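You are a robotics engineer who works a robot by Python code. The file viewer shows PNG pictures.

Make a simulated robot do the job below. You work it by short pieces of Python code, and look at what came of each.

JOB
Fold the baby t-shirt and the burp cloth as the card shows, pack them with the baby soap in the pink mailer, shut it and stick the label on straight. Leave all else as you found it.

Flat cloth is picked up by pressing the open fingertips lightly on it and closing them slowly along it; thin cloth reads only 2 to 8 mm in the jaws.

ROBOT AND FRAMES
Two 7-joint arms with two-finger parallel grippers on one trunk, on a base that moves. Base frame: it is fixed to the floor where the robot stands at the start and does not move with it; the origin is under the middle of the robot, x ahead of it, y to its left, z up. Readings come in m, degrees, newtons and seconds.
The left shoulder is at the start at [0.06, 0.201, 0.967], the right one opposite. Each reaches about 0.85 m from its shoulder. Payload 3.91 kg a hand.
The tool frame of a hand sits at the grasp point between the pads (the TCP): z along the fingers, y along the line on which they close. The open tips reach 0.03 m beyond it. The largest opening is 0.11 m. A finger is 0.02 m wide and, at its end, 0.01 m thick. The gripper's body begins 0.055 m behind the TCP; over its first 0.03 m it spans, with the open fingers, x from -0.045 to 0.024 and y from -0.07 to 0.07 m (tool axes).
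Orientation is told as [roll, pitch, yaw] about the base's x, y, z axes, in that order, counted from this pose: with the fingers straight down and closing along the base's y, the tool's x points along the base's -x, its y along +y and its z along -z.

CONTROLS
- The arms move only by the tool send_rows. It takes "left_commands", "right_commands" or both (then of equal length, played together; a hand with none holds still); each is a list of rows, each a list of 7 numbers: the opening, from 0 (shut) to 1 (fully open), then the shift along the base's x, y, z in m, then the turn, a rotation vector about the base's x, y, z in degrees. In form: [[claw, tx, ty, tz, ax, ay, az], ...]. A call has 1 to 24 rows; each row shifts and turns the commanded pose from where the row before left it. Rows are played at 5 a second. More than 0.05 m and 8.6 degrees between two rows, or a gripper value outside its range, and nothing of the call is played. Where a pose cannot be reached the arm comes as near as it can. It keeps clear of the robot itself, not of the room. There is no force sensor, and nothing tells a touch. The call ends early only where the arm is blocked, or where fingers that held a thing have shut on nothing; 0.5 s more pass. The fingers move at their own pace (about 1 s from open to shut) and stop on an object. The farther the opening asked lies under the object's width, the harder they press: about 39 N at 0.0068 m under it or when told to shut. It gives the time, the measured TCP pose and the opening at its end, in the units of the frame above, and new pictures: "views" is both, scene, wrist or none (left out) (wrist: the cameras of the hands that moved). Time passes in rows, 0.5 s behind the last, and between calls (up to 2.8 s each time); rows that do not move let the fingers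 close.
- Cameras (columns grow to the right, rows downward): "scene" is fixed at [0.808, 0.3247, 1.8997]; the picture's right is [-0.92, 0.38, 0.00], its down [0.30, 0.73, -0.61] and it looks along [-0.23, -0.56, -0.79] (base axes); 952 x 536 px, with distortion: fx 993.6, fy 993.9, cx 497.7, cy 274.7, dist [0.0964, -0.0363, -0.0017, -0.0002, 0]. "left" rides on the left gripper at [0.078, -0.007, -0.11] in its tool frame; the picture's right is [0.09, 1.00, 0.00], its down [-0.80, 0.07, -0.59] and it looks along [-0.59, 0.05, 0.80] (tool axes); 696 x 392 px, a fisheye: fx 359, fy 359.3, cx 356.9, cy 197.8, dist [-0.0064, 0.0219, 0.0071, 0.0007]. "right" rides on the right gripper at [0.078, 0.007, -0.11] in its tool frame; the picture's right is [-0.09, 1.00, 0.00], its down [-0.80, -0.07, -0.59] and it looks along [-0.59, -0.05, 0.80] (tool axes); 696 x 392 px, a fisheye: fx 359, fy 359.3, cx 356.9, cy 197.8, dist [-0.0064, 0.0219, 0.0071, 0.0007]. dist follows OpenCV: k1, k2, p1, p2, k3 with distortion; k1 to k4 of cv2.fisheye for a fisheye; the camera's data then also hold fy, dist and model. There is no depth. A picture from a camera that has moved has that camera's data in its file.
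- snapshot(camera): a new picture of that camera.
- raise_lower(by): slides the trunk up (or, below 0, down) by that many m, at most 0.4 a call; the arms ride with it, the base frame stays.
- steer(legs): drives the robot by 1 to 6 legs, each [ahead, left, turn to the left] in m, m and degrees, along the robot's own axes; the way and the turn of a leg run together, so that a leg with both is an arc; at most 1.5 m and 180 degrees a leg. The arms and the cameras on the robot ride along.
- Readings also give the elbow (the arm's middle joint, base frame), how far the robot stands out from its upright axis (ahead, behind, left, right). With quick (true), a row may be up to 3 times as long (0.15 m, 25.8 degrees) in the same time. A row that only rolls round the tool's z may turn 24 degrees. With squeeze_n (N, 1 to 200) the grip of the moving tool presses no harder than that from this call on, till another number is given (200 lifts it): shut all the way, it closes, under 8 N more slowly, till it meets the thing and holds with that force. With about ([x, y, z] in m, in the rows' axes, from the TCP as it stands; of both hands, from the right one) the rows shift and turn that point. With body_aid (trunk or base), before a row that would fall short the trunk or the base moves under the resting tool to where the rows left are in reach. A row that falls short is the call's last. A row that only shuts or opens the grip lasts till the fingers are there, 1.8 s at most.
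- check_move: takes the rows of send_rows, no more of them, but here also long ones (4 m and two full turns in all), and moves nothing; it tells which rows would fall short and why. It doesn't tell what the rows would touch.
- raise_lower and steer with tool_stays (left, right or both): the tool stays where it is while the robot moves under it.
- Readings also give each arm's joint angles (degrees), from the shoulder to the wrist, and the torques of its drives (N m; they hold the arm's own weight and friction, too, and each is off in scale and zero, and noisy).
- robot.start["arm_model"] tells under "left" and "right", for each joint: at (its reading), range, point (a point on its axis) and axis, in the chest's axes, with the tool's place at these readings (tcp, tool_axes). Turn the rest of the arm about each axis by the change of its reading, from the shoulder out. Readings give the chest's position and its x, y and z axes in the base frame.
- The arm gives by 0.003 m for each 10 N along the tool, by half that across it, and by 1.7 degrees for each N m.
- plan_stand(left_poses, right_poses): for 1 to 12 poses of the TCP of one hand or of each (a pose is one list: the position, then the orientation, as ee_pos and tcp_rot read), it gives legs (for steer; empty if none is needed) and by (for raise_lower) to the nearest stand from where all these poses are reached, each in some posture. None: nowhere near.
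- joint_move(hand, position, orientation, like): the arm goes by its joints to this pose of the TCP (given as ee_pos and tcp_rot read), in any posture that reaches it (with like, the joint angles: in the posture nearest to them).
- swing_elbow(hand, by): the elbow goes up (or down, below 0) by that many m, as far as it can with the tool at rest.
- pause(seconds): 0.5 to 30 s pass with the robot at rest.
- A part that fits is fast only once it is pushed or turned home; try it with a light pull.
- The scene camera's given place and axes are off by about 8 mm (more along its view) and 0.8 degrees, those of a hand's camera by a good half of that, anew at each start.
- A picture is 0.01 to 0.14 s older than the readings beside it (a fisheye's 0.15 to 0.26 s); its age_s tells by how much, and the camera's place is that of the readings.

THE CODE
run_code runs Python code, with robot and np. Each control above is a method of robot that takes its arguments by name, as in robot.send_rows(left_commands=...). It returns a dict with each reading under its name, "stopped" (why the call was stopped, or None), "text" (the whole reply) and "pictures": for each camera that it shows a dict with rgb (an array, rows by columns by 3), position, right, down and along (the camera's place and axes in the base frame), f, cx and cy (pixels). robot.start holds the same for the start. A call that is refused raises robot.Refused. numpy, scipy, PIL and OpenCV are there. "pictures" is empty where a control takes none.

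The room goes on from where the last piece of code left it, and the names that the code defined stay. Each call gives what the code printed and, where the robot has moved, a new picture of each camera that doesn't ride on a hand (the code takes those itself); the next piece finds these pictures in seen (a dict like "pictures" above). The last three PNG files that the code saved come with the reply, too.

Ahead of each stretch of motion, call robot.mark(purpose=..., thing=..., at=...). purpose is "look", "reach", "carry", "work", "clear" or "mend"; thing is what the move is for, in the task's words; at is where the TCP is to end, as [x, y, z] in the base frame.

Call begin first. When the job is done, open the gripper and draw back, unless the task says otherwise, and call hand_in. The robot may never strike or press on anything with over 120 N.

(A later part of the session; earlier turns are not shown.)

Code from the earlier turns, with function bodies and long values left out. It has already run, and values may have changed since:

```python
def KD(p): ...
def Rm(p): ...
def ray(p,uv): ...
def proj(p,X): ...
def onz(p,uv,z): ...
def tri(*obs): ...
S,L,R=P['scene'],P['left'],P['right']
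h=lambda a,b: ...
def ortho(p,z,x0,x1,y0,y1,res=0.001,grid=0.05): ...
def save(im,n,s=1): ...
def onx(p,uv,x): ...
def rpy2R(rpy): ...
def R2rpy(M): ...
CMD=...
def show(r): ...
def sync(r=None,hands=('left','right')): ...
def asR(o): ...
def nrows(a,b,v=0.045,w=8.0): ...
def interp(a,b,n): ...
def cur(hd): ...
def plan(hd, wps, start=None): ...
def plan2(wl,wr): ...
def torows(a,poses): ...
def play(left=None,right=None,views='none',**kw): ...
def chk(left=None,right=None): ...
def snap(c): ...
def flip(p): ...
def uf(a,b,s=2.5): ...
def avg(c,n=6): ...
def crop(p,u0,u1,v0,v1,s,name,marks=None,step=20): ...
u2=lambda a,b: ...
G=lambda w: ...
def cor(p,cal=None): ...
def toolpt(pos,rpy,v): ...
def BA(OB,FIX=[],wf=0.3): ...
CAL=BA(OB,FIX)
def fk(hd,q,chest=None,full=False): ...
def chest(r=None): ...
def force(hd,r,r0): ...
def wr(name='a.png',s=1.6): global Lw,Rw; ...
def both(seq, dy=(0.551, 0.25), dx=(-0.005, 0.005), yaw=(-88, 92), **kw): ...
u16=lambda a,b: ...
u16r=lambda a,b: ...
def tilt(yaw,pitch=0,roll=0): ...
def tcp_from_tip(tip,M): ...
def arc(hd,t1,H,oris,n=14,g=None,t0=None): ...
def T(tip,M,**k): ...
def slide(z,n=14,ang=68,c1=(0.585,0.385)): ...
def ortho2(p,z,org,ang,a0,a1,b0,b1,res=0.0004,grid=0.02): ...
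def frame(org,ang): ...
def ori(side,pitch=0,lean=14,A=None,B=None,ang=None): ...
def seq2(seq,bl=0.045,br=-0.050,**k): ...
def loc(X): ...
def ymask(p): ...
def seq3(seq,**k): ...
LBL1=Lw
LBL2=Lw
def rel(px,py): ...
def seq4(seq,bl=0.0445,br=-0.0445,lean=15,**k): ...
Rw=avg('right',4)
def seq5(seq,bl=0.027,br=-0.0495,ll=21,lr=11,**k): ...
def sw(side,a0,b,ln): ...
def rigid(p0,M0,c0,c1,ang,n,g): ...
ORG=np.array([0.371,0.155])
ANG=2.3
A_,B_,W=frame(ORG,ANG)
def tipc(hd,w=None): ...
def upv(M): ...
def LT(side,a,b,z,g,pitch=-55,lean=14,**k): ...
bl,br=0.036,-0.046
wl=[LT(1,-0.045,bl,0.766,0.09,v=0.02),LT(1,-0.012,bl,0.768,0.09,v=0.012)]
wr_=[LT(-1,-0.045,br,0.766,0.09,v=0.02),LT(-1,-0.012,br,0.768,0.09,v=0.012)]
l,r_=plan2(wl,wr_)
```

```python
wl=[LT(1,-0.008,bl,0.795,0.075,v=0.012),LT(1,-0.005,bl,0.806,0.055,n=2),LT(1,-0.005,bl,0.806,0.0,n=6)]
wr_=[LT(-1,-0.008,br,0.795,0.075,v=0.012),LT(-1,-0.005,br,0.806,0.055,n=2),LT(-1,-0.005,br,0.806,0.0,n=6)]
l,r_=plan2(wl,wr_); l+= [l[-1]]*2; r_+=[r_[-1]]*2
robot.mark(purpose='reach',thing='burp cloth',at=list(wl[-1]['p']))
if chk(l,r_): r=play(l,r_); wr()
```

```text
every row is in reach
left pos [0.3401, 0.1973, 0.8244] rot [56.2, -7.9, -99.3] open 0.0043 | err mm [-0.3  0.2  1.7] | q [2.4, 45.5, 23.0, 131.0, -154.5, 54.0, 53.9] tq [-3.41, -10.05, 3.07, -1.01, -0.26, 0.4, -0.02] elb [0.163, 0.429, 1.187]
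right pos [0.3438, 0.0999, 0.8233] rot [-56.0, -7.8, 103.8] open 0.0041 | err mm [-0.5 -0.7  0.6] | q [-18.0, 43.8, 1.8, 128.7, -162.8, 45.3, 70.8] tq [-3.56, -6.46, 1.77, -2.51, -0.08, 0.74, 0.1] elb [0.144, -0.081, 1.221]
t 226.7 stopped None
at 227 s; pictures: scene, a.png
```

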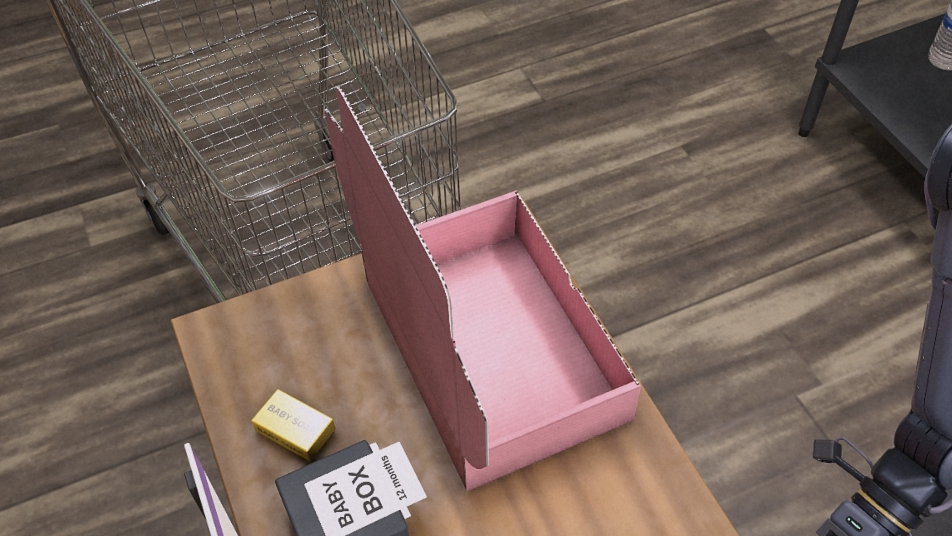

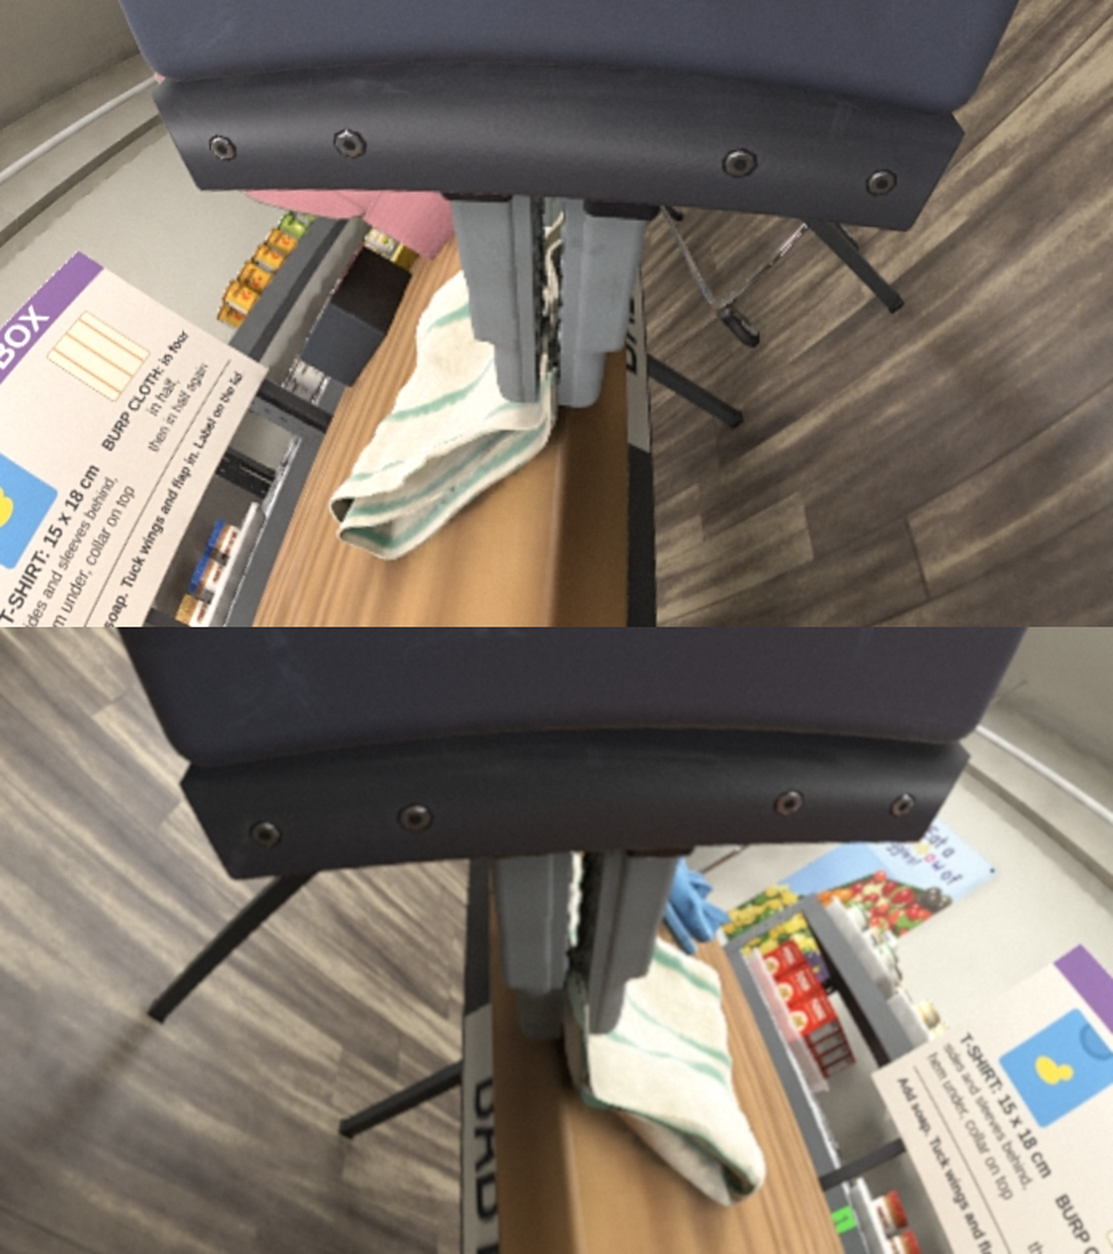

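```python
def TT(side,a,b,z,pitch,lean=14,**k): return T(W(a,b,z),ori(side,pitch,lean),**k)
path=[(0.0,0.83,-52),(0.02,0.89,-42),(0.035,0.97,-32),(0.03,1.06,-28)]
wl=[TT(1,a,bl,z,p,v=0.028) for a,z,p in path]; wr_=[TT(-1,a,br,z,p,v=0.028) for a,z,p in path]
l,r_=plan2(wl,wr_); chk(l,r_)
# followed by laying (relative to base)
path2=path+[(0.045,0.96,-28),(0.0,0.88,-22),(-0.05,0.825,-12)]
l2,r2=plan2([TT(1,a,bl,z,p) for a,z,p in path2],[TT(-1,a,br,z,p) for a,z,p in path2]); chk(l2,r2)
print([ (j['range']) for j in robot.start['arm_model']['left']['joints']] if 'joints' in robot.start['arm_model']['left'] else robot.start['arm_model']['left'])
```

```text
every row is in reach
every row is in reach
{'at': [-43.24, 36.65, -5.45, 70.45, -12.38, 85.82, 40.82], 'range': [[-129.0, 129.0], [-84.0, 118.0], [-147.0, 147.0], [2.0, 152.0], [-164.0, 164.0], [-115.0, 115.0], [-172.0, 172.0]], 'point': [[0.059, 0.147, -0.151], [0.0588, 0.2023, 0.0001], [0.1027, 0.1913, 0.0908], [0.2054, 0.1657, 0.3025], [0.2807, 0.1007, 0.2954], [0.441, -0.0376, 0.2804], [0.4411, -0.0376, 0.2104]], 'axis': [[-0.0012, 0.3438, 0.9391], [0.6854, 0.6841, -0.2496], [-0.4337, 0.1082, -0.8946], [0.6268, 0.7495, -0.2132], [-0.7552, 0.6517, 0.0709], [0.6534, 0.757, 0.0007], [-0.0019, 0.0008, 1.0]], 'slides': [False, False, False, False, False, False, False], 'tcp': [0.4414, -0.0378, 0.0754], 'tool_axes': [[-1.0, -0.0005, -0.0019], [-0.0005, 1.0, -0.0008], [0.0019, -0.0008, -1.0]]}
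at 227 s; pictures: scene
```

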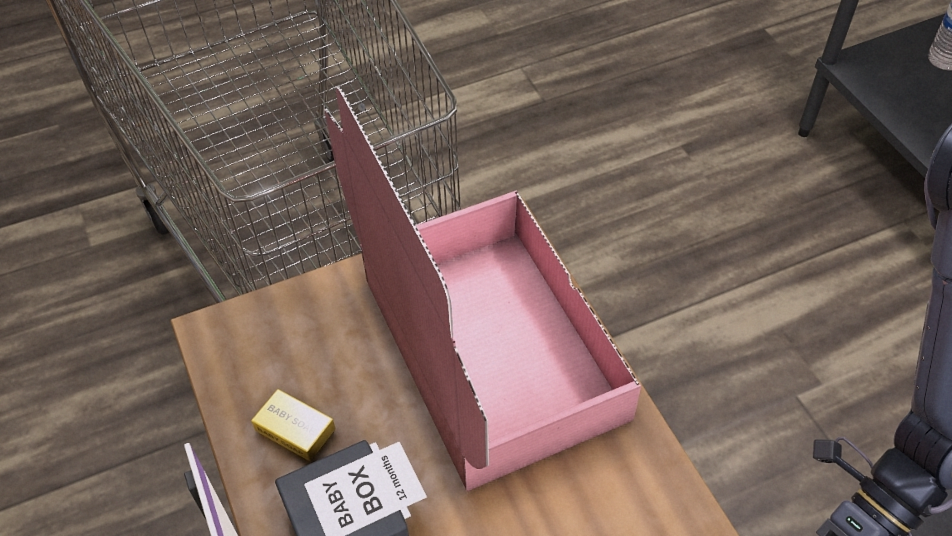

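```python
robot.mark(purpose='carry',thing='burp cloth',at=list(wl[-1]['p']))
r=play(l,r_); wr()
```

```text
left pos [0.3854, 0.1996, 1.0866] rot [28.7, -12.2, -94.4] open 0.0043 | err mm [-0.2  0.7  0.9] | q [-3.9, 21.0, 31.8, 85.0, -35.0, 59.2, -50.6] tq [-3.5, -10.83, 3.42, -5.93, -0.28, -0.52, 0.02] elb [0.043, 0.438, 1.266]
right pos [0.3898, 0.1018, 1.0856] rot [-28.7, -12.2, 98.9] open 0.0041 | err mm [ 0.3 -0.6 -0.1] | q [-73.4, 40.7, -75.6, 82.2, -143.8, -60.2, 79.7] tq [-3.11, -4.99, -2.34, -8.69, 0.31, 0.77, 0.12] elb [-0.015, 0.046, 1.28]
t 229.8 stopped None
at 230 s; pictures: scene, a.png
```

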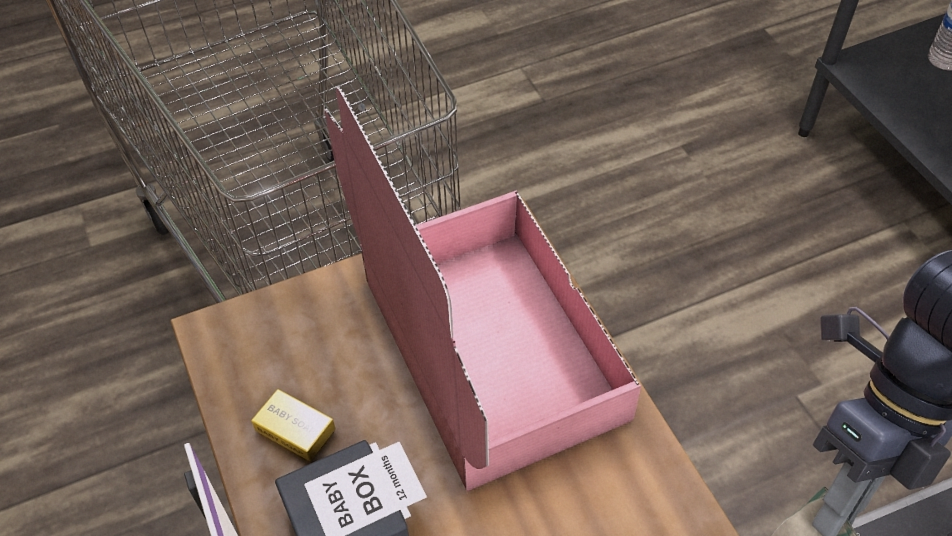

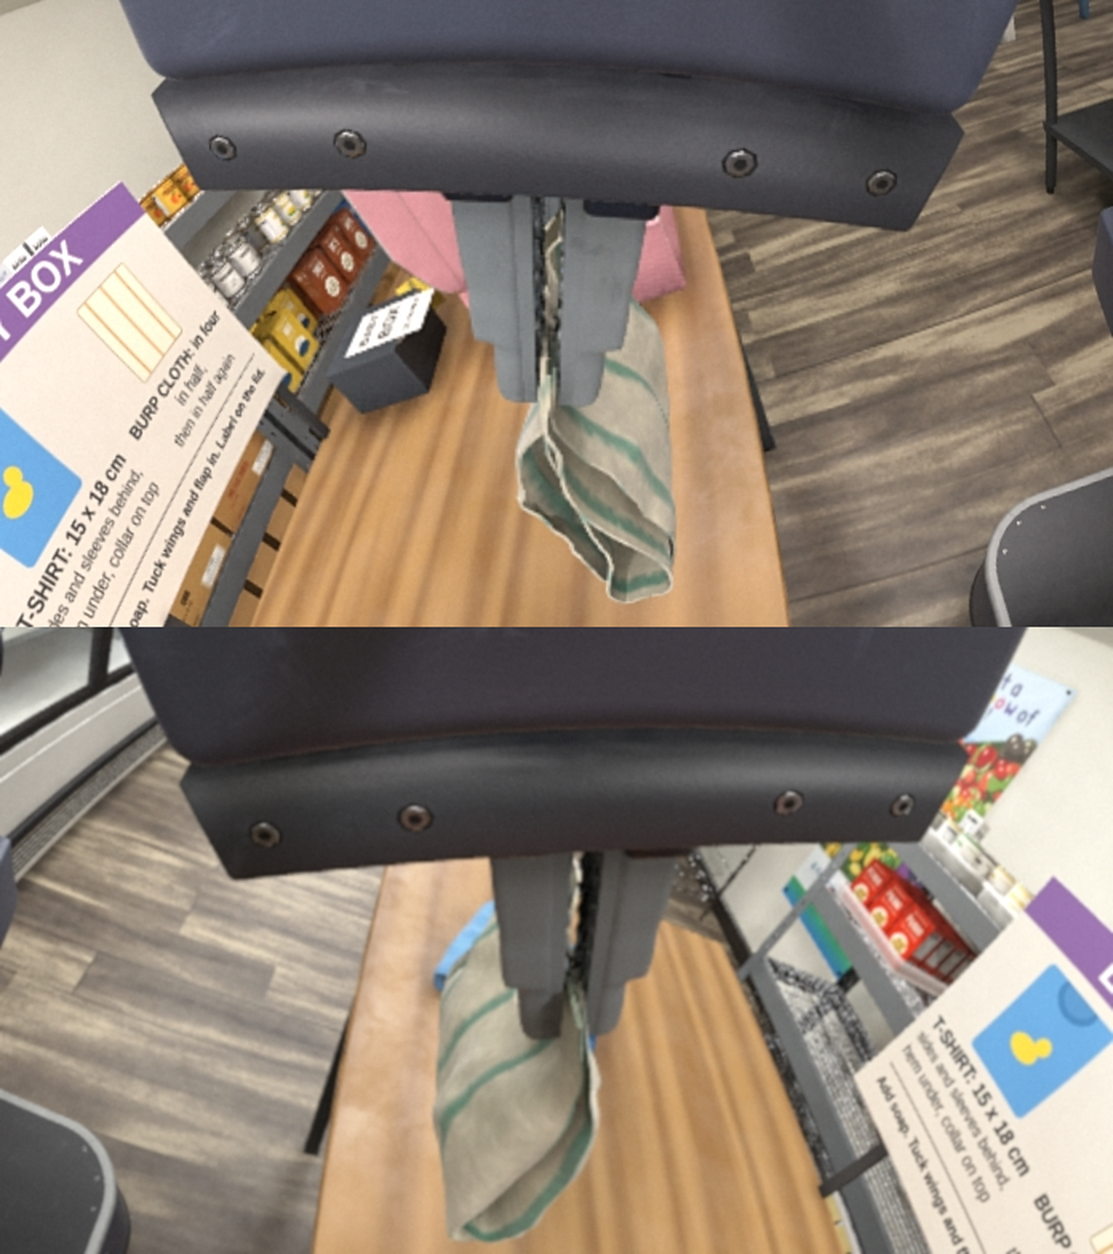

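```python
robot.mark(purpose='carry',thing='burp cloth',at=[0.54,-0.33,1.087])
r=robot.steer(legs=[[0.152,-0.51,0]]); sync(r); show(r); print(r['text'][:1500])
wr()
```

```text
left pos [0.5362, -0.3109, 1.0864] rot [28.7, -12.2, -94.4] open 0.0043 | err mm [0. 0. 0.] | q [-3.9, 21.1, 31.8, 84.9, -35.1, 59.2, -50.5] tq [-3.85, -10.17, 3.54, -6.43, -0.26, -0.38, 0.0] elb [0.195, -0.072, 1.266]
right pos [0.5396, -0.4083, 1.0855] rot [-28.7, -12.2, 98.8] open 0.0041 | err mm [0. 0. 0.] | q [-73.5, 40.7, -75.6, 82.3, -143.8, -60.1, 79.7] tq [-2.73, -4.93, -2.14, -9.27, 0.32, 0.67, 0.14] elb [0.135, -0.464, 1.28]
t 233.2 stopped None
time_s: 233.2
left_ee_pos: [0.5362, -0.3109, 1.0864]
left_tcp_rot: [28.7, -12.2, -94.4]
left_opening: 0.0043
left_joint angles: [-3.9, 21.1, 31.8, 84.9, -35.1, 59.2, -50.5]
left_joint torques: [-3.85, -10.17, 3.54, -6.43, -0.26, -0.38, 0.0]
left_elbow: [0.195, -0.072, 1.266]
right_ee_pos: [0.5396, -0.4083, 1.0855]
right_tcp_rot: [-28.7, -12.2, 98.8]
right_opening: 0.0041
right_joint angles: [-73.5, 40.7, -75.6, 82.3, -143.8, -60.1, 79.7]
right_joint torques: [-2.73, -4.93, -2.14, -9.27, 0.32, 0.67, 0.14]
right_elbow: [0.135, -0.464, 1.28]
trunk travel left (down, up): [-0.411, 0.179]
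robot x, y, heading: [0.012, -0.3695, -0.2]
stands out: [0.56, 0.29, 0.38, 0.29]
chest position: [0.014, -0.3724, 0.967]
chest axes: [[1.0, -0.0028, -0.0018], [0.0028, 1.0, -0.0004], [0.0018, 0.0003, 1.0]]
at 233 s; pictures: scene, a.png
```

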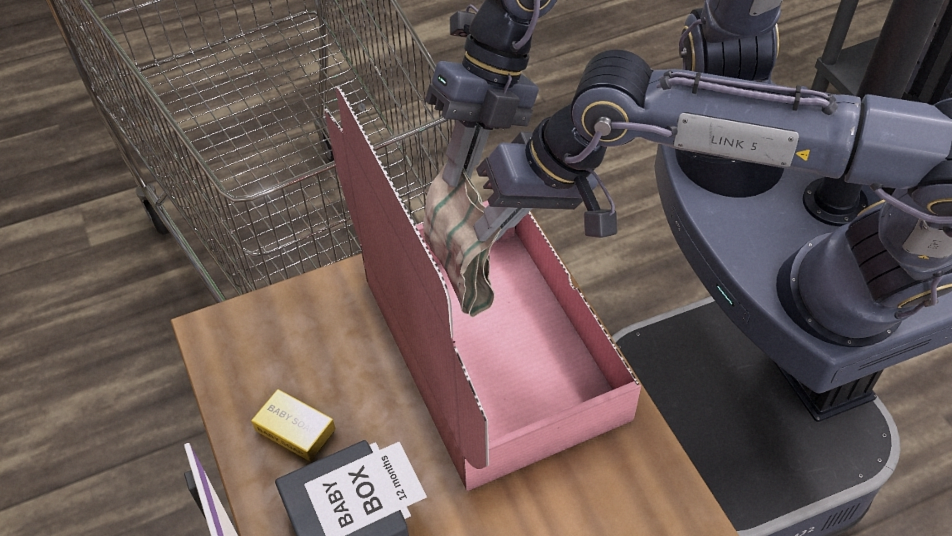

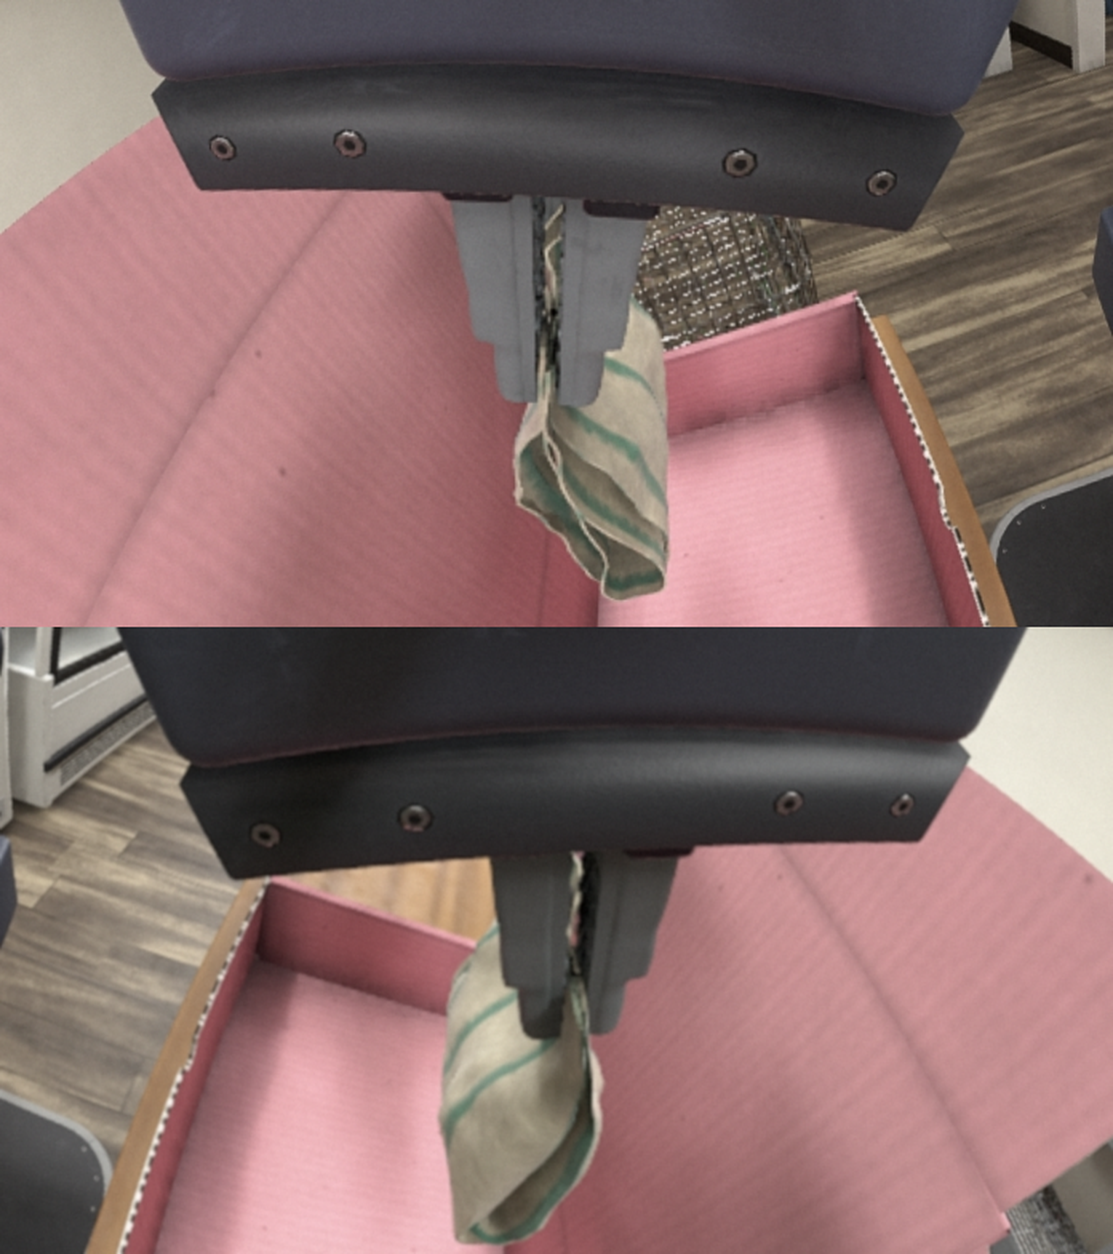

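```python
Sc=avg('scene',4); Sc['cam']='scene'; print(CAL.keys())
S['cam']='scene'
sc=cor(Sc) if 'scene' in CAL else Sc; s0=cor(S) if 'scene' in CAL else S
L_=cor(Lw);R_=cor(Rw)
print('NR top',tri((s0,(517,192)),(L_,u16(857,294))))
print('NR floor',tri((s0,(516,235)),(L_,u16(865,378))))
print('NL top',tri((s0,(640,384)),(R_,u16r(268,878))))
print('NL floor',onz(R_,u16r(258,956),0.803))
print('floor back',onz(L_,u16(600,620),0.803),onz(R_,u16r(504,1248),0.803))
print('floor front',onz(L_,u16(945,620),0.803),onz(R_,u16r(160,1248),0.803))
print('floor right',onz(L_,u16(672,437),0.803),'left',onz(R_,u16r(445,1013),0.803))
print('cloth BL',tri((sc,(478,315)),(L_,u16(635,598))))
crop(Sc,380,560,130,340,5,'b.png')
CAR1=(dict(Lw),dict(Rw))
```

```text
dict_keys(['scene', 'left', 'right'])
NR top (array([ 0.4262, -0.5117,  0.8742]), [0.0013, 0.0013])
NR floor (array([ 0.4276, -0.5102,  0.7838]), [0.0013, 0.0013])
NL top (array([ 0.4174, -0.1702,  0.8818]), [0.0005, 0.0005])
NL floor [ 0.4228 -0.1745  0.803 ]
floor back [ 0.6424 -0.3413  0.803 ] [ 0.6467 -0.3725  0.803 ]
floor front [ 0.4244 -0.3032  0.803 ] [ 0.4313 -0.4242  0.803 ]
floor right [ 0.5897 -0.4881  0.803 ] left [ 0.5915 -0.169   0.803 ]
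cloth BL (array([ 0.5693, -0.3008,  0.9356]), [0.0002, 0.0002])
at 233 s; pictures: b.png
```

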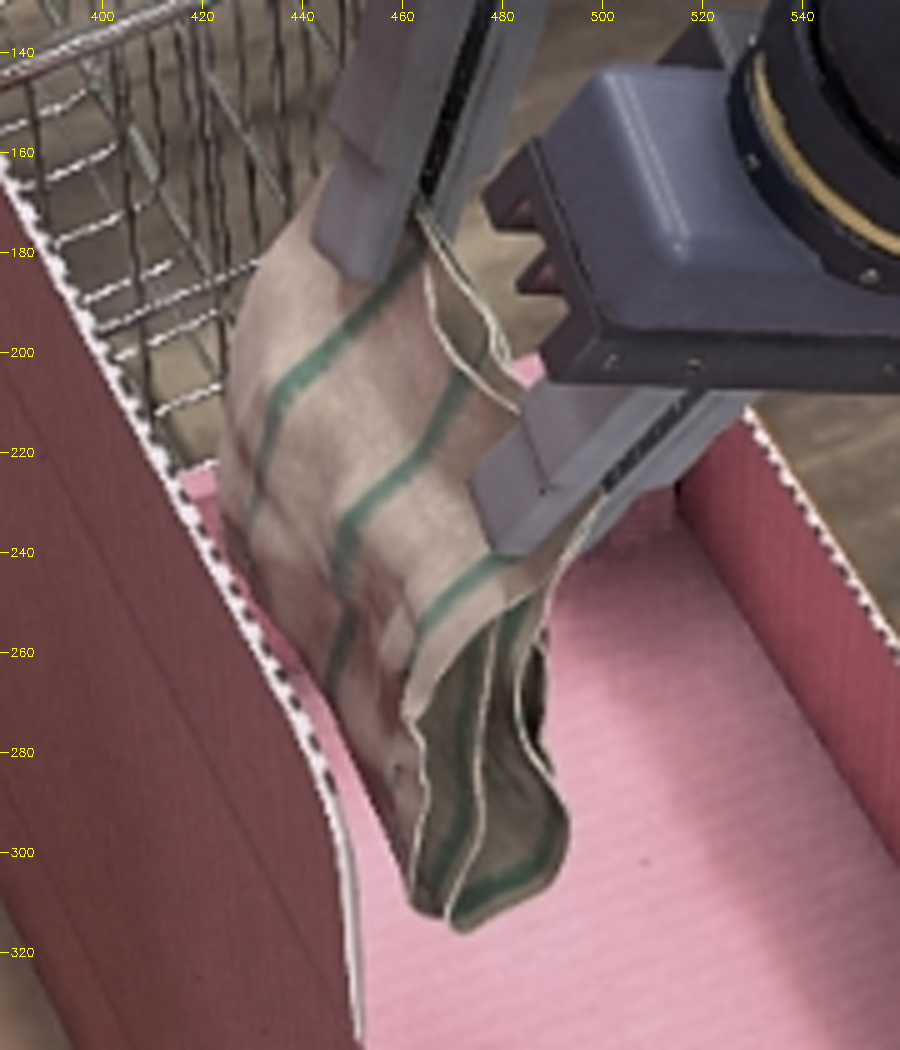

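```python
ORG=np.array([0.426,-0.335]);ANG=2.0;A_,B_,W=frame(ORG,ANG)
BOX=(ORG.copy(),ANG)
for hd in('left','right'): print(loc(CMD[hd]['p']+0.03*CMD[hd]['R'][:,2]))
bl,br=-0.023,-0.105
path=[(0.150,0.99,-28,0.028),(0.160,0.945,-28,0.022),(0.155,0.922,-28,0.012),(0.125,0.897,-27,0.014),(0.092,0.868,-24,0.014),(0.066,0.836,-20,0.014)]
wl=[TT(1,a,bl,z,p,v=v) for a,z,p,v in path]; wr_=[TT(-1,a,br,z,p,v=v) for a,z,p,v in path]
l,r_=plan2(wl,wr_)
robot.mark(purpose='carry',thing='burp cloth',at=list(wl[-1]['p']))
if chk(l,r_): r=play(l,r_); wr()
```

```text
[0.1247 0.0131 1.0607]
[ 0.1246 -0.07    1.0598]
every row is in reach
left pos [0.4829, -0.349, 0.8632] rot [20.5, -12.9, -92.8] open 0.0043 | err mm [ 0.3 -0.2 -0.2] | q [-9.8, 34.2, 18.1, 110.2, -51.5, 30.3, -26.5] tq [-3.53, -11.35, 3.72, -4.65, -0.07, -0.2, -0.08] elb [0.26, -0.107, 1.241]
right pos [0.4855, -0.4451, 0.863] rot [-20.5, -13.2, 96.9] open 0.0041 | err mm [-0.4  0.1 -0.4] | q [-58.4, 43.2, -56.4, 112.0, -126.9, -32.5, 54.3] tq [-3.35, -5.6, -1.94, -6.87, 0.19, 0.12, 0.2] elb [0.193, -0.474, 1.266]
t 237.3 stopped None
at 237 s; pictures: scene, a.png
```

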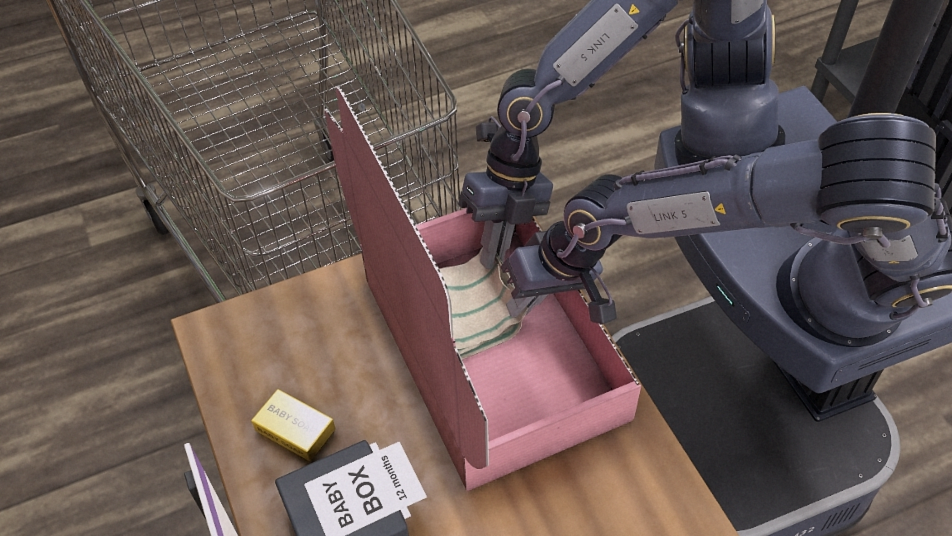

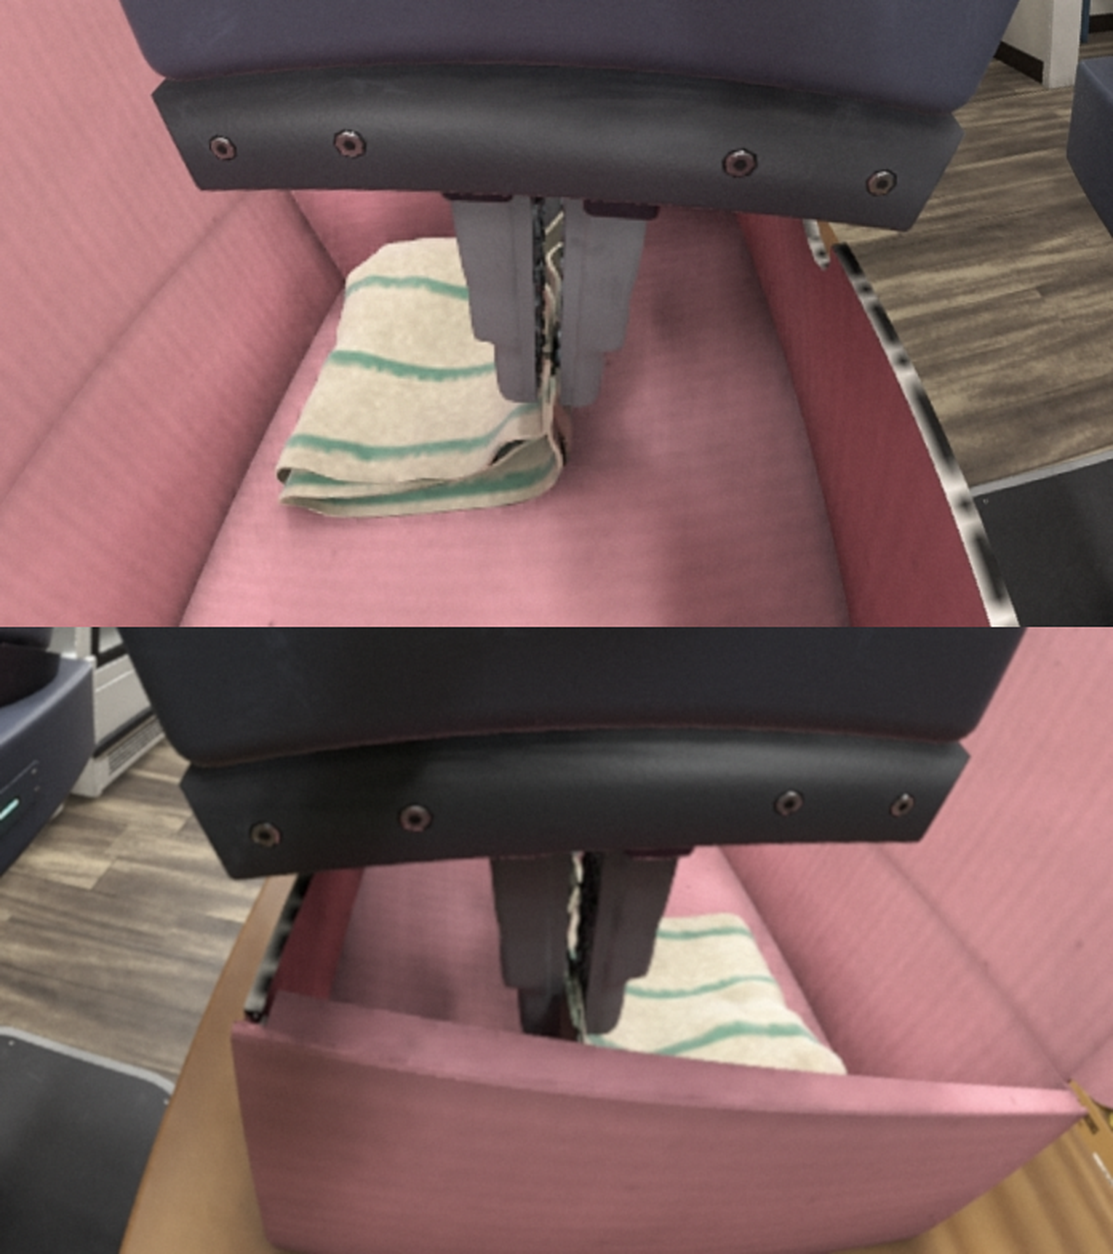

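```python
L_=cor(Lw);R_=cor(Rw)
for n,uv,z in(('fold low',(282,500),0.81),('bottom',(330,516),0.804),('bend',(545,492),0.806),('far right',(385,245),0.825)):
    print(n,loc(onz(L_,u16(*uv),z)))
print('front wall top',loc(onz(L_,u16(1000,620),0.882)),loc(onz(R_,u16r(258,1015),0.882)))
crop(Lw,250,560,40,280,4,'b.png')
```

```text
fold low [ 0.178  -0.0053  0.81  ]
bottom [ 0.1573 -0.0017  0.804 ]
bend [ 0.0763 -0.0041  0.806 ]
far right [ 0.1694 -0.148   0.825 ]
front wall top [-0.0035  0.073   0.882 ] [-0.0011 -0.1661  0.882 ]
at 237 s; pictures: b.png
```

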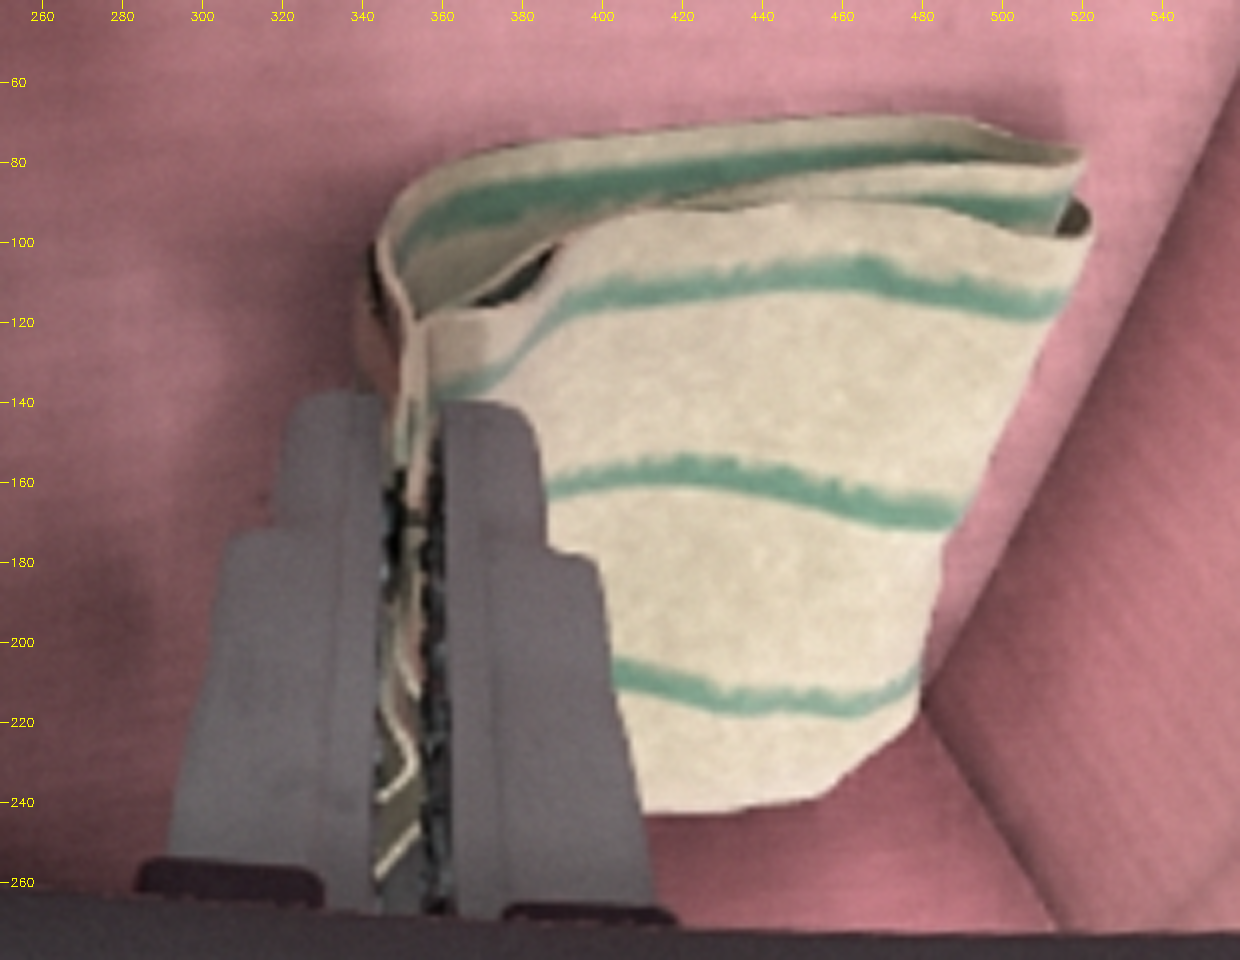

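```python
seq=[(0.056,0.833,-21,0.0,2),(0.062,0.835,-21,0.026,4),(0.056,0.850,-19,0.026,2),(0.048,0.872,-16,0.026,2),(0.05,0.90,-16,0.026,2),(0.05,0.95,-20,0.04,2)]
wl=[TT(1,a,bl,z,p,g=G(g),n=n) for a,z,p,g,n in seq]; wr_=[TT(-1,a,br,z,p,g=G(g),n=n) for a,z,p,g,n in seq]
l,r_=plan2(wl,wr_)
robot.mark(purpose='clear',thing='burp cloth',at=list(wl[-1]['p']))
if chk(l,r_): r=play(l,r_); wr()
```

```text
every row is in reach
left pos [0.4664, -0.3493, 0.977] rot [20.7, -13.1, -92.8] open 0.0405 | err mm [-0.2  0.  -0.4] | q [-7.7, 22.4, 28.7, 104.3, -36.8, 47.5, -37.2] tq [-3.77, -10.29, 3.65, -5.71, -0.16, -0.25, 0.0] elb [0.201, -0.081, 1.267]
right pos [0.4688, -0.4458, 0.9772] rot [-20.4, -13.1, 96.8] open 0.0397 | err mm [-1.1 -0.  -0.2] | q [-77.3, 36.3, -75.6, 106.0, -142.9, -49.4, 71.7] tq [-2.1, -3.36, -1.85, -8.34, 0.28, 0.47, 0.15] elb [0.116, -0.484, 1.291]
t 241.5 stopped None
at 242 s; pictures: scene, a.png
```

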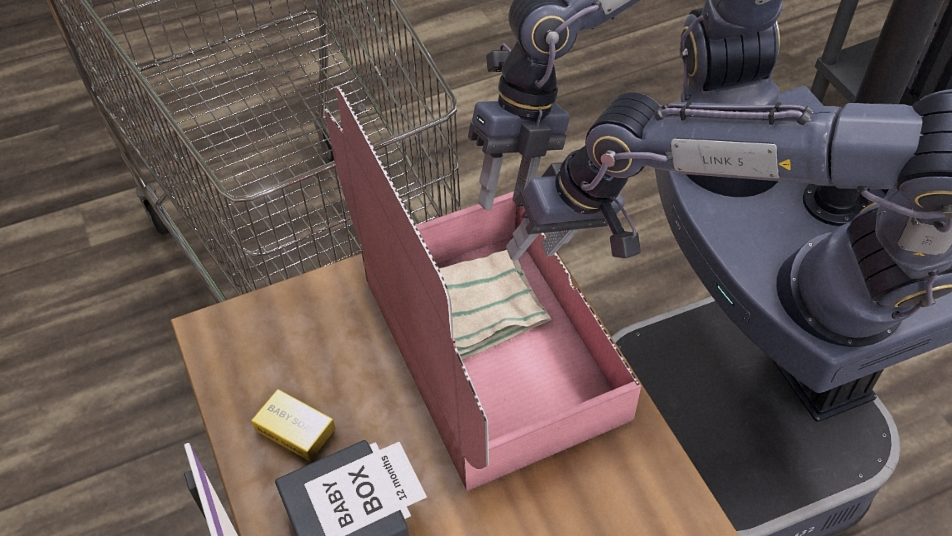

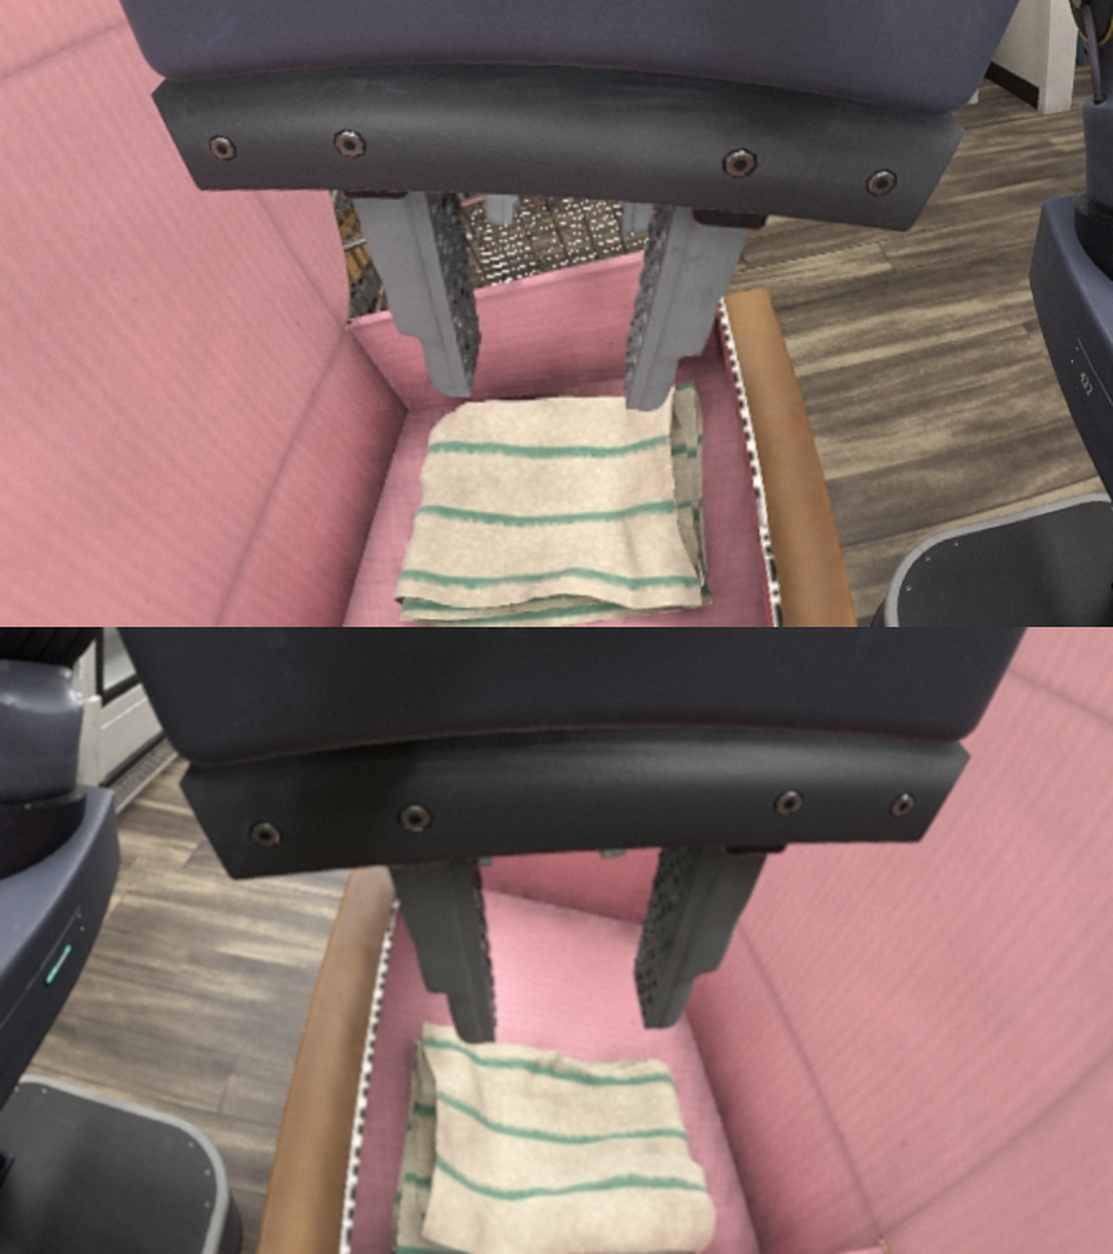

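```python
Sc=avg('scene',8); Sc['cam']='scene'; sc=cor(Sc)
crop(Sc,235,440,375,536,6,'b.png',step=10)
save(np.vstack([flip(LBL1),flip(LBL2)]),'a.png',1.6)
for p in (LBL1,LBL2): print(np.round(p['position'],3),np.round(p['along'],2),p.get('cam'))
```

```text
[0.621 0.073 1.075] [ 0.58 -0.02 -0.81] left
[0.632 0.275 0.938] [ 0.59 -0.37 -0.72] left
at 242 s; pictures: b.png, a.png
```

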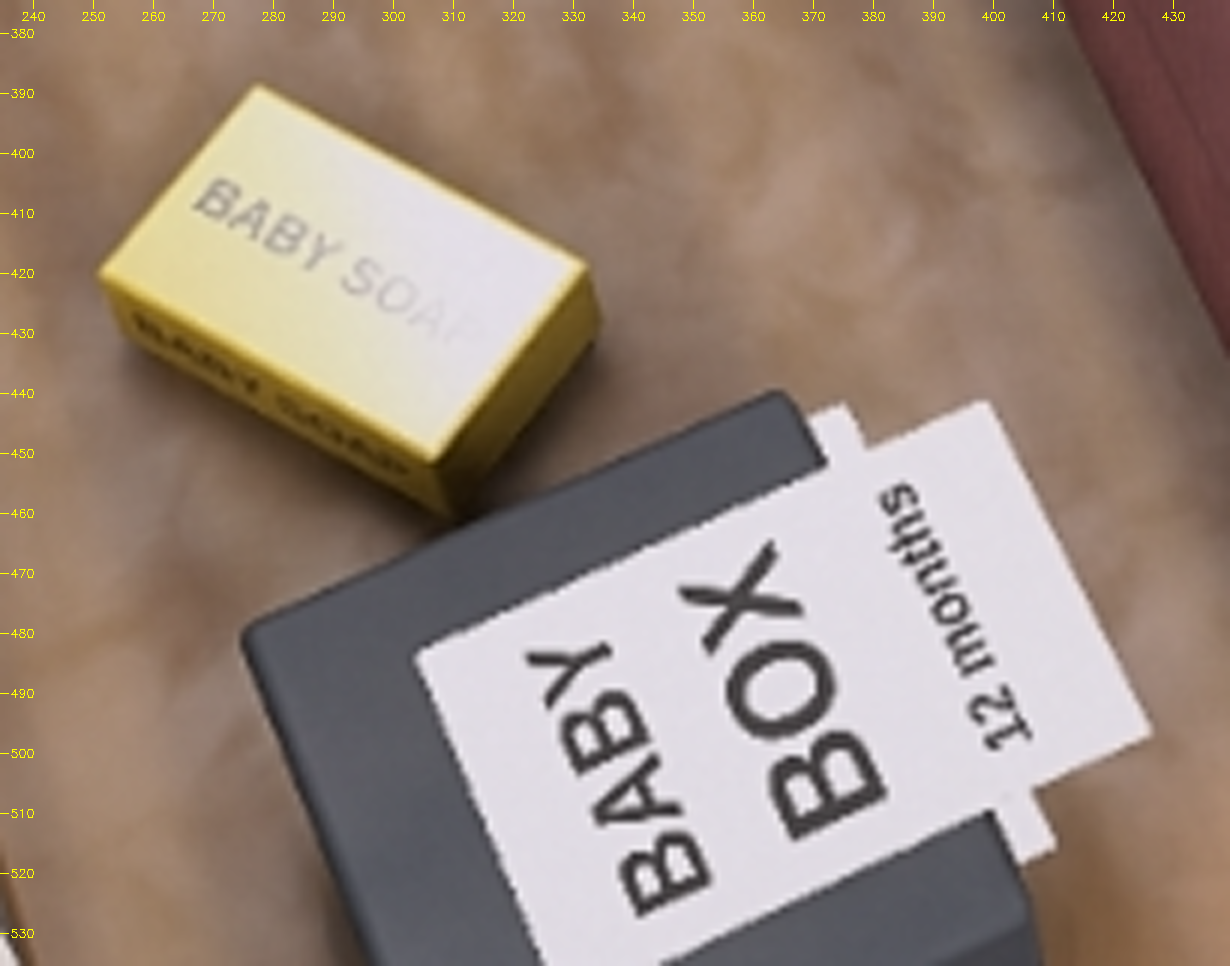

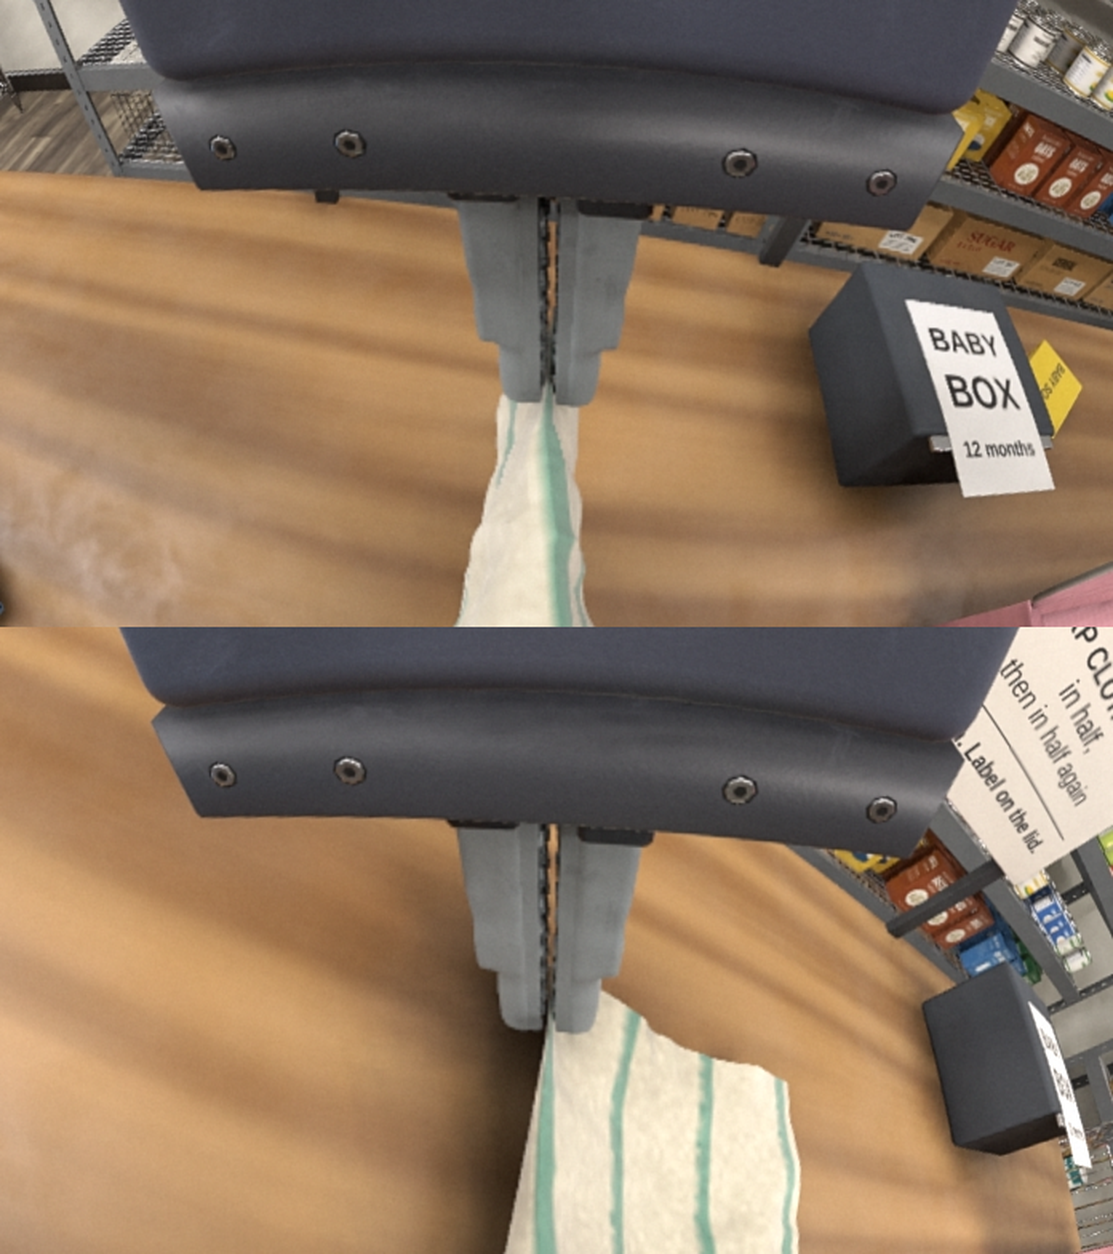

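```python
L1=cor(LBL1)
print('soap far corner',tri((sc,(277.5,388.5)),(L1,u16(1081,386))))
print('soap far corner2',tri((sc,(251,419.5)),(L1,u16(1044,340))))
for z in (0.828,0.832):
    P=np.array([onz(sc,uv,z) for uv in[(277.5,388.5),(332.5,418.5),(307,451.5),(251,419.5)]]); print(np.round(P,4),np.linalg.norm(P-np.roll(P,1,0),axis=1), P.mean(0), np.degrees(np.arctan2(*(P[0]+P[3]-P[1]-P[2])[[1,0]])))
print('bottom',onz(sc,(334.5,429),0.8005),onz(sc,(309.5,462),0.8005),onz(sc,(255,431),0.8005))
for uv in[(274.5,480),(365,439),(404.5,522)]: print('disp',onz(sc,uv,0.87))
print(robot.start['arm_model']['right'])
```

```text
soap far corner (array([ 0.811 , -0.3668,  0.8246]), [0.0011, 0.0011])
soap far corner2 (array([ 0.8516, -0.3382,  0.8231]), [0.0012, 0.0012])
[[ 0.8119 -0.3638  0.828 ]
 [ 0.7619 -0.2973  0.828 ]
 [ 0.8023 -0.2667  0.828 ]
 [ 0.8522 -0.3342  0.828 ]] [0.05   0.0831 0.0506 0.0839] [ 0.8071 -0.3155  0.828 ] -53.29171512068227
[[ 0.8118 -0.3612  0.832 ]
 [ 0.7621 -0.295   0.832 ]
 [ 0.8023 -0.2645  0.832 ]
 [ 0.852  -0.3317  0.832 ]] [0.0499 0.0828 0.0504 0.0836] [ 0.8071 -0.3131  0.832 ] -53.29171512068222
bottom [ 0.7628 -0.2983  0.8005] [ 0.8032 -0.2673  0.8005] [ 0.8528 -0.3336  0.8005]
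disp [ 0.845  -0.2238  0.87  ]
disp [ 0.7372 -0.2329  0.87  ]
disp [ 0.7287 -0.1211  0.87  ]
{'at': [19.31, -8.8, 0.84, 106.02, -19.38, 76.91, -15.02], 'range': [[-129.0, 129.0], [-84.0, 118.0], [-147.0, 147.0], [2.0, 152.0], [-164.0, 164.0], [-115.0, 115.0], [-172.0, 172.0]], 'point': [[0.059, -0.1455, -0.1507], [0.0588, -0.2005, 0.0005], [0.044, -0.23, 0.0964], [0.0095, -0.2987, 0.3202], [0.1035, -0.3239, 0.2977], [0.3032, -0.3775, 0.2501], [0.3033, -0.3776, 0.1801]], 'axis': [[0.0012, 0.342, -0.9397], [0.3302, 0.8868, 0.3232], [-0.1456, -0.2904, 0.9458], [0.3164, 0.892, 0.3227], [0.9412, -0.2527, -0.2244], [0.2591, 0.9658, -0.0007], [0.0018, -0.0013, -1.0]], 'slides': [False, False, False, False, False, False, False], 'tcp': [0.3035, -0.3778, 0.0451], 'tool_axes': [[-1.0, 0.0, -0.0018], [0.0, 1.0, -0.0013], [0.0018, -0.0013, -1.0]]}
at 242 s; pictures: none, as the robot has not moved
```

```python
crop(Sc,600,952,80,536,2.6,'b.png')
print(robot.start['text'][:3000])
```

```text
time_s: 0.0
left_ee_pos: [0.444, -0.0397, 1.041]
left_tcp_rot: [0.1, 0.0, 0.0]
left_opening: 0.1099
left_joint angles: [-43.2, 36.7, -5.4, 70.4, -12.4, 85.8, 40.8]
left_joint torques: [-3.77, -12.06, 1.66, -6.31, -0.06, 0.1, -0.05]
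left_elbow: [0.207, 0.165, 1.269]
right_ee_pos: [0.3061, -0.3797, 1.0105]
right_tcp_rot: [0.0, 0.0, 0.0]
right_opening: 0.1099
right_joint angles: [19.3, -8.8, 0.8, 106.0, -19.4, 76.9, -15.0]
right_joint torques: [-0.85, -2.98, 1.85, -8.14, 0.08, 0.11, 0.16]
right_elbow: [0.011, -0.3, 1.287]
trunk travel left (down, up): [-0.411, 0.179]
robot x, y, heading: [0.0012, 0.0028, -0.0]
stands out: [0.5, 0.29, 0.3, 0.45]
chest position: [0.0012, -0.0009, 0.967]
chest axes: [[1.0, 0.0, -0.0013], [0.0, 1.0, 0.0009], [0.0013, -0.0009, 1.0]]
at 242 s; pictures: b.png
```

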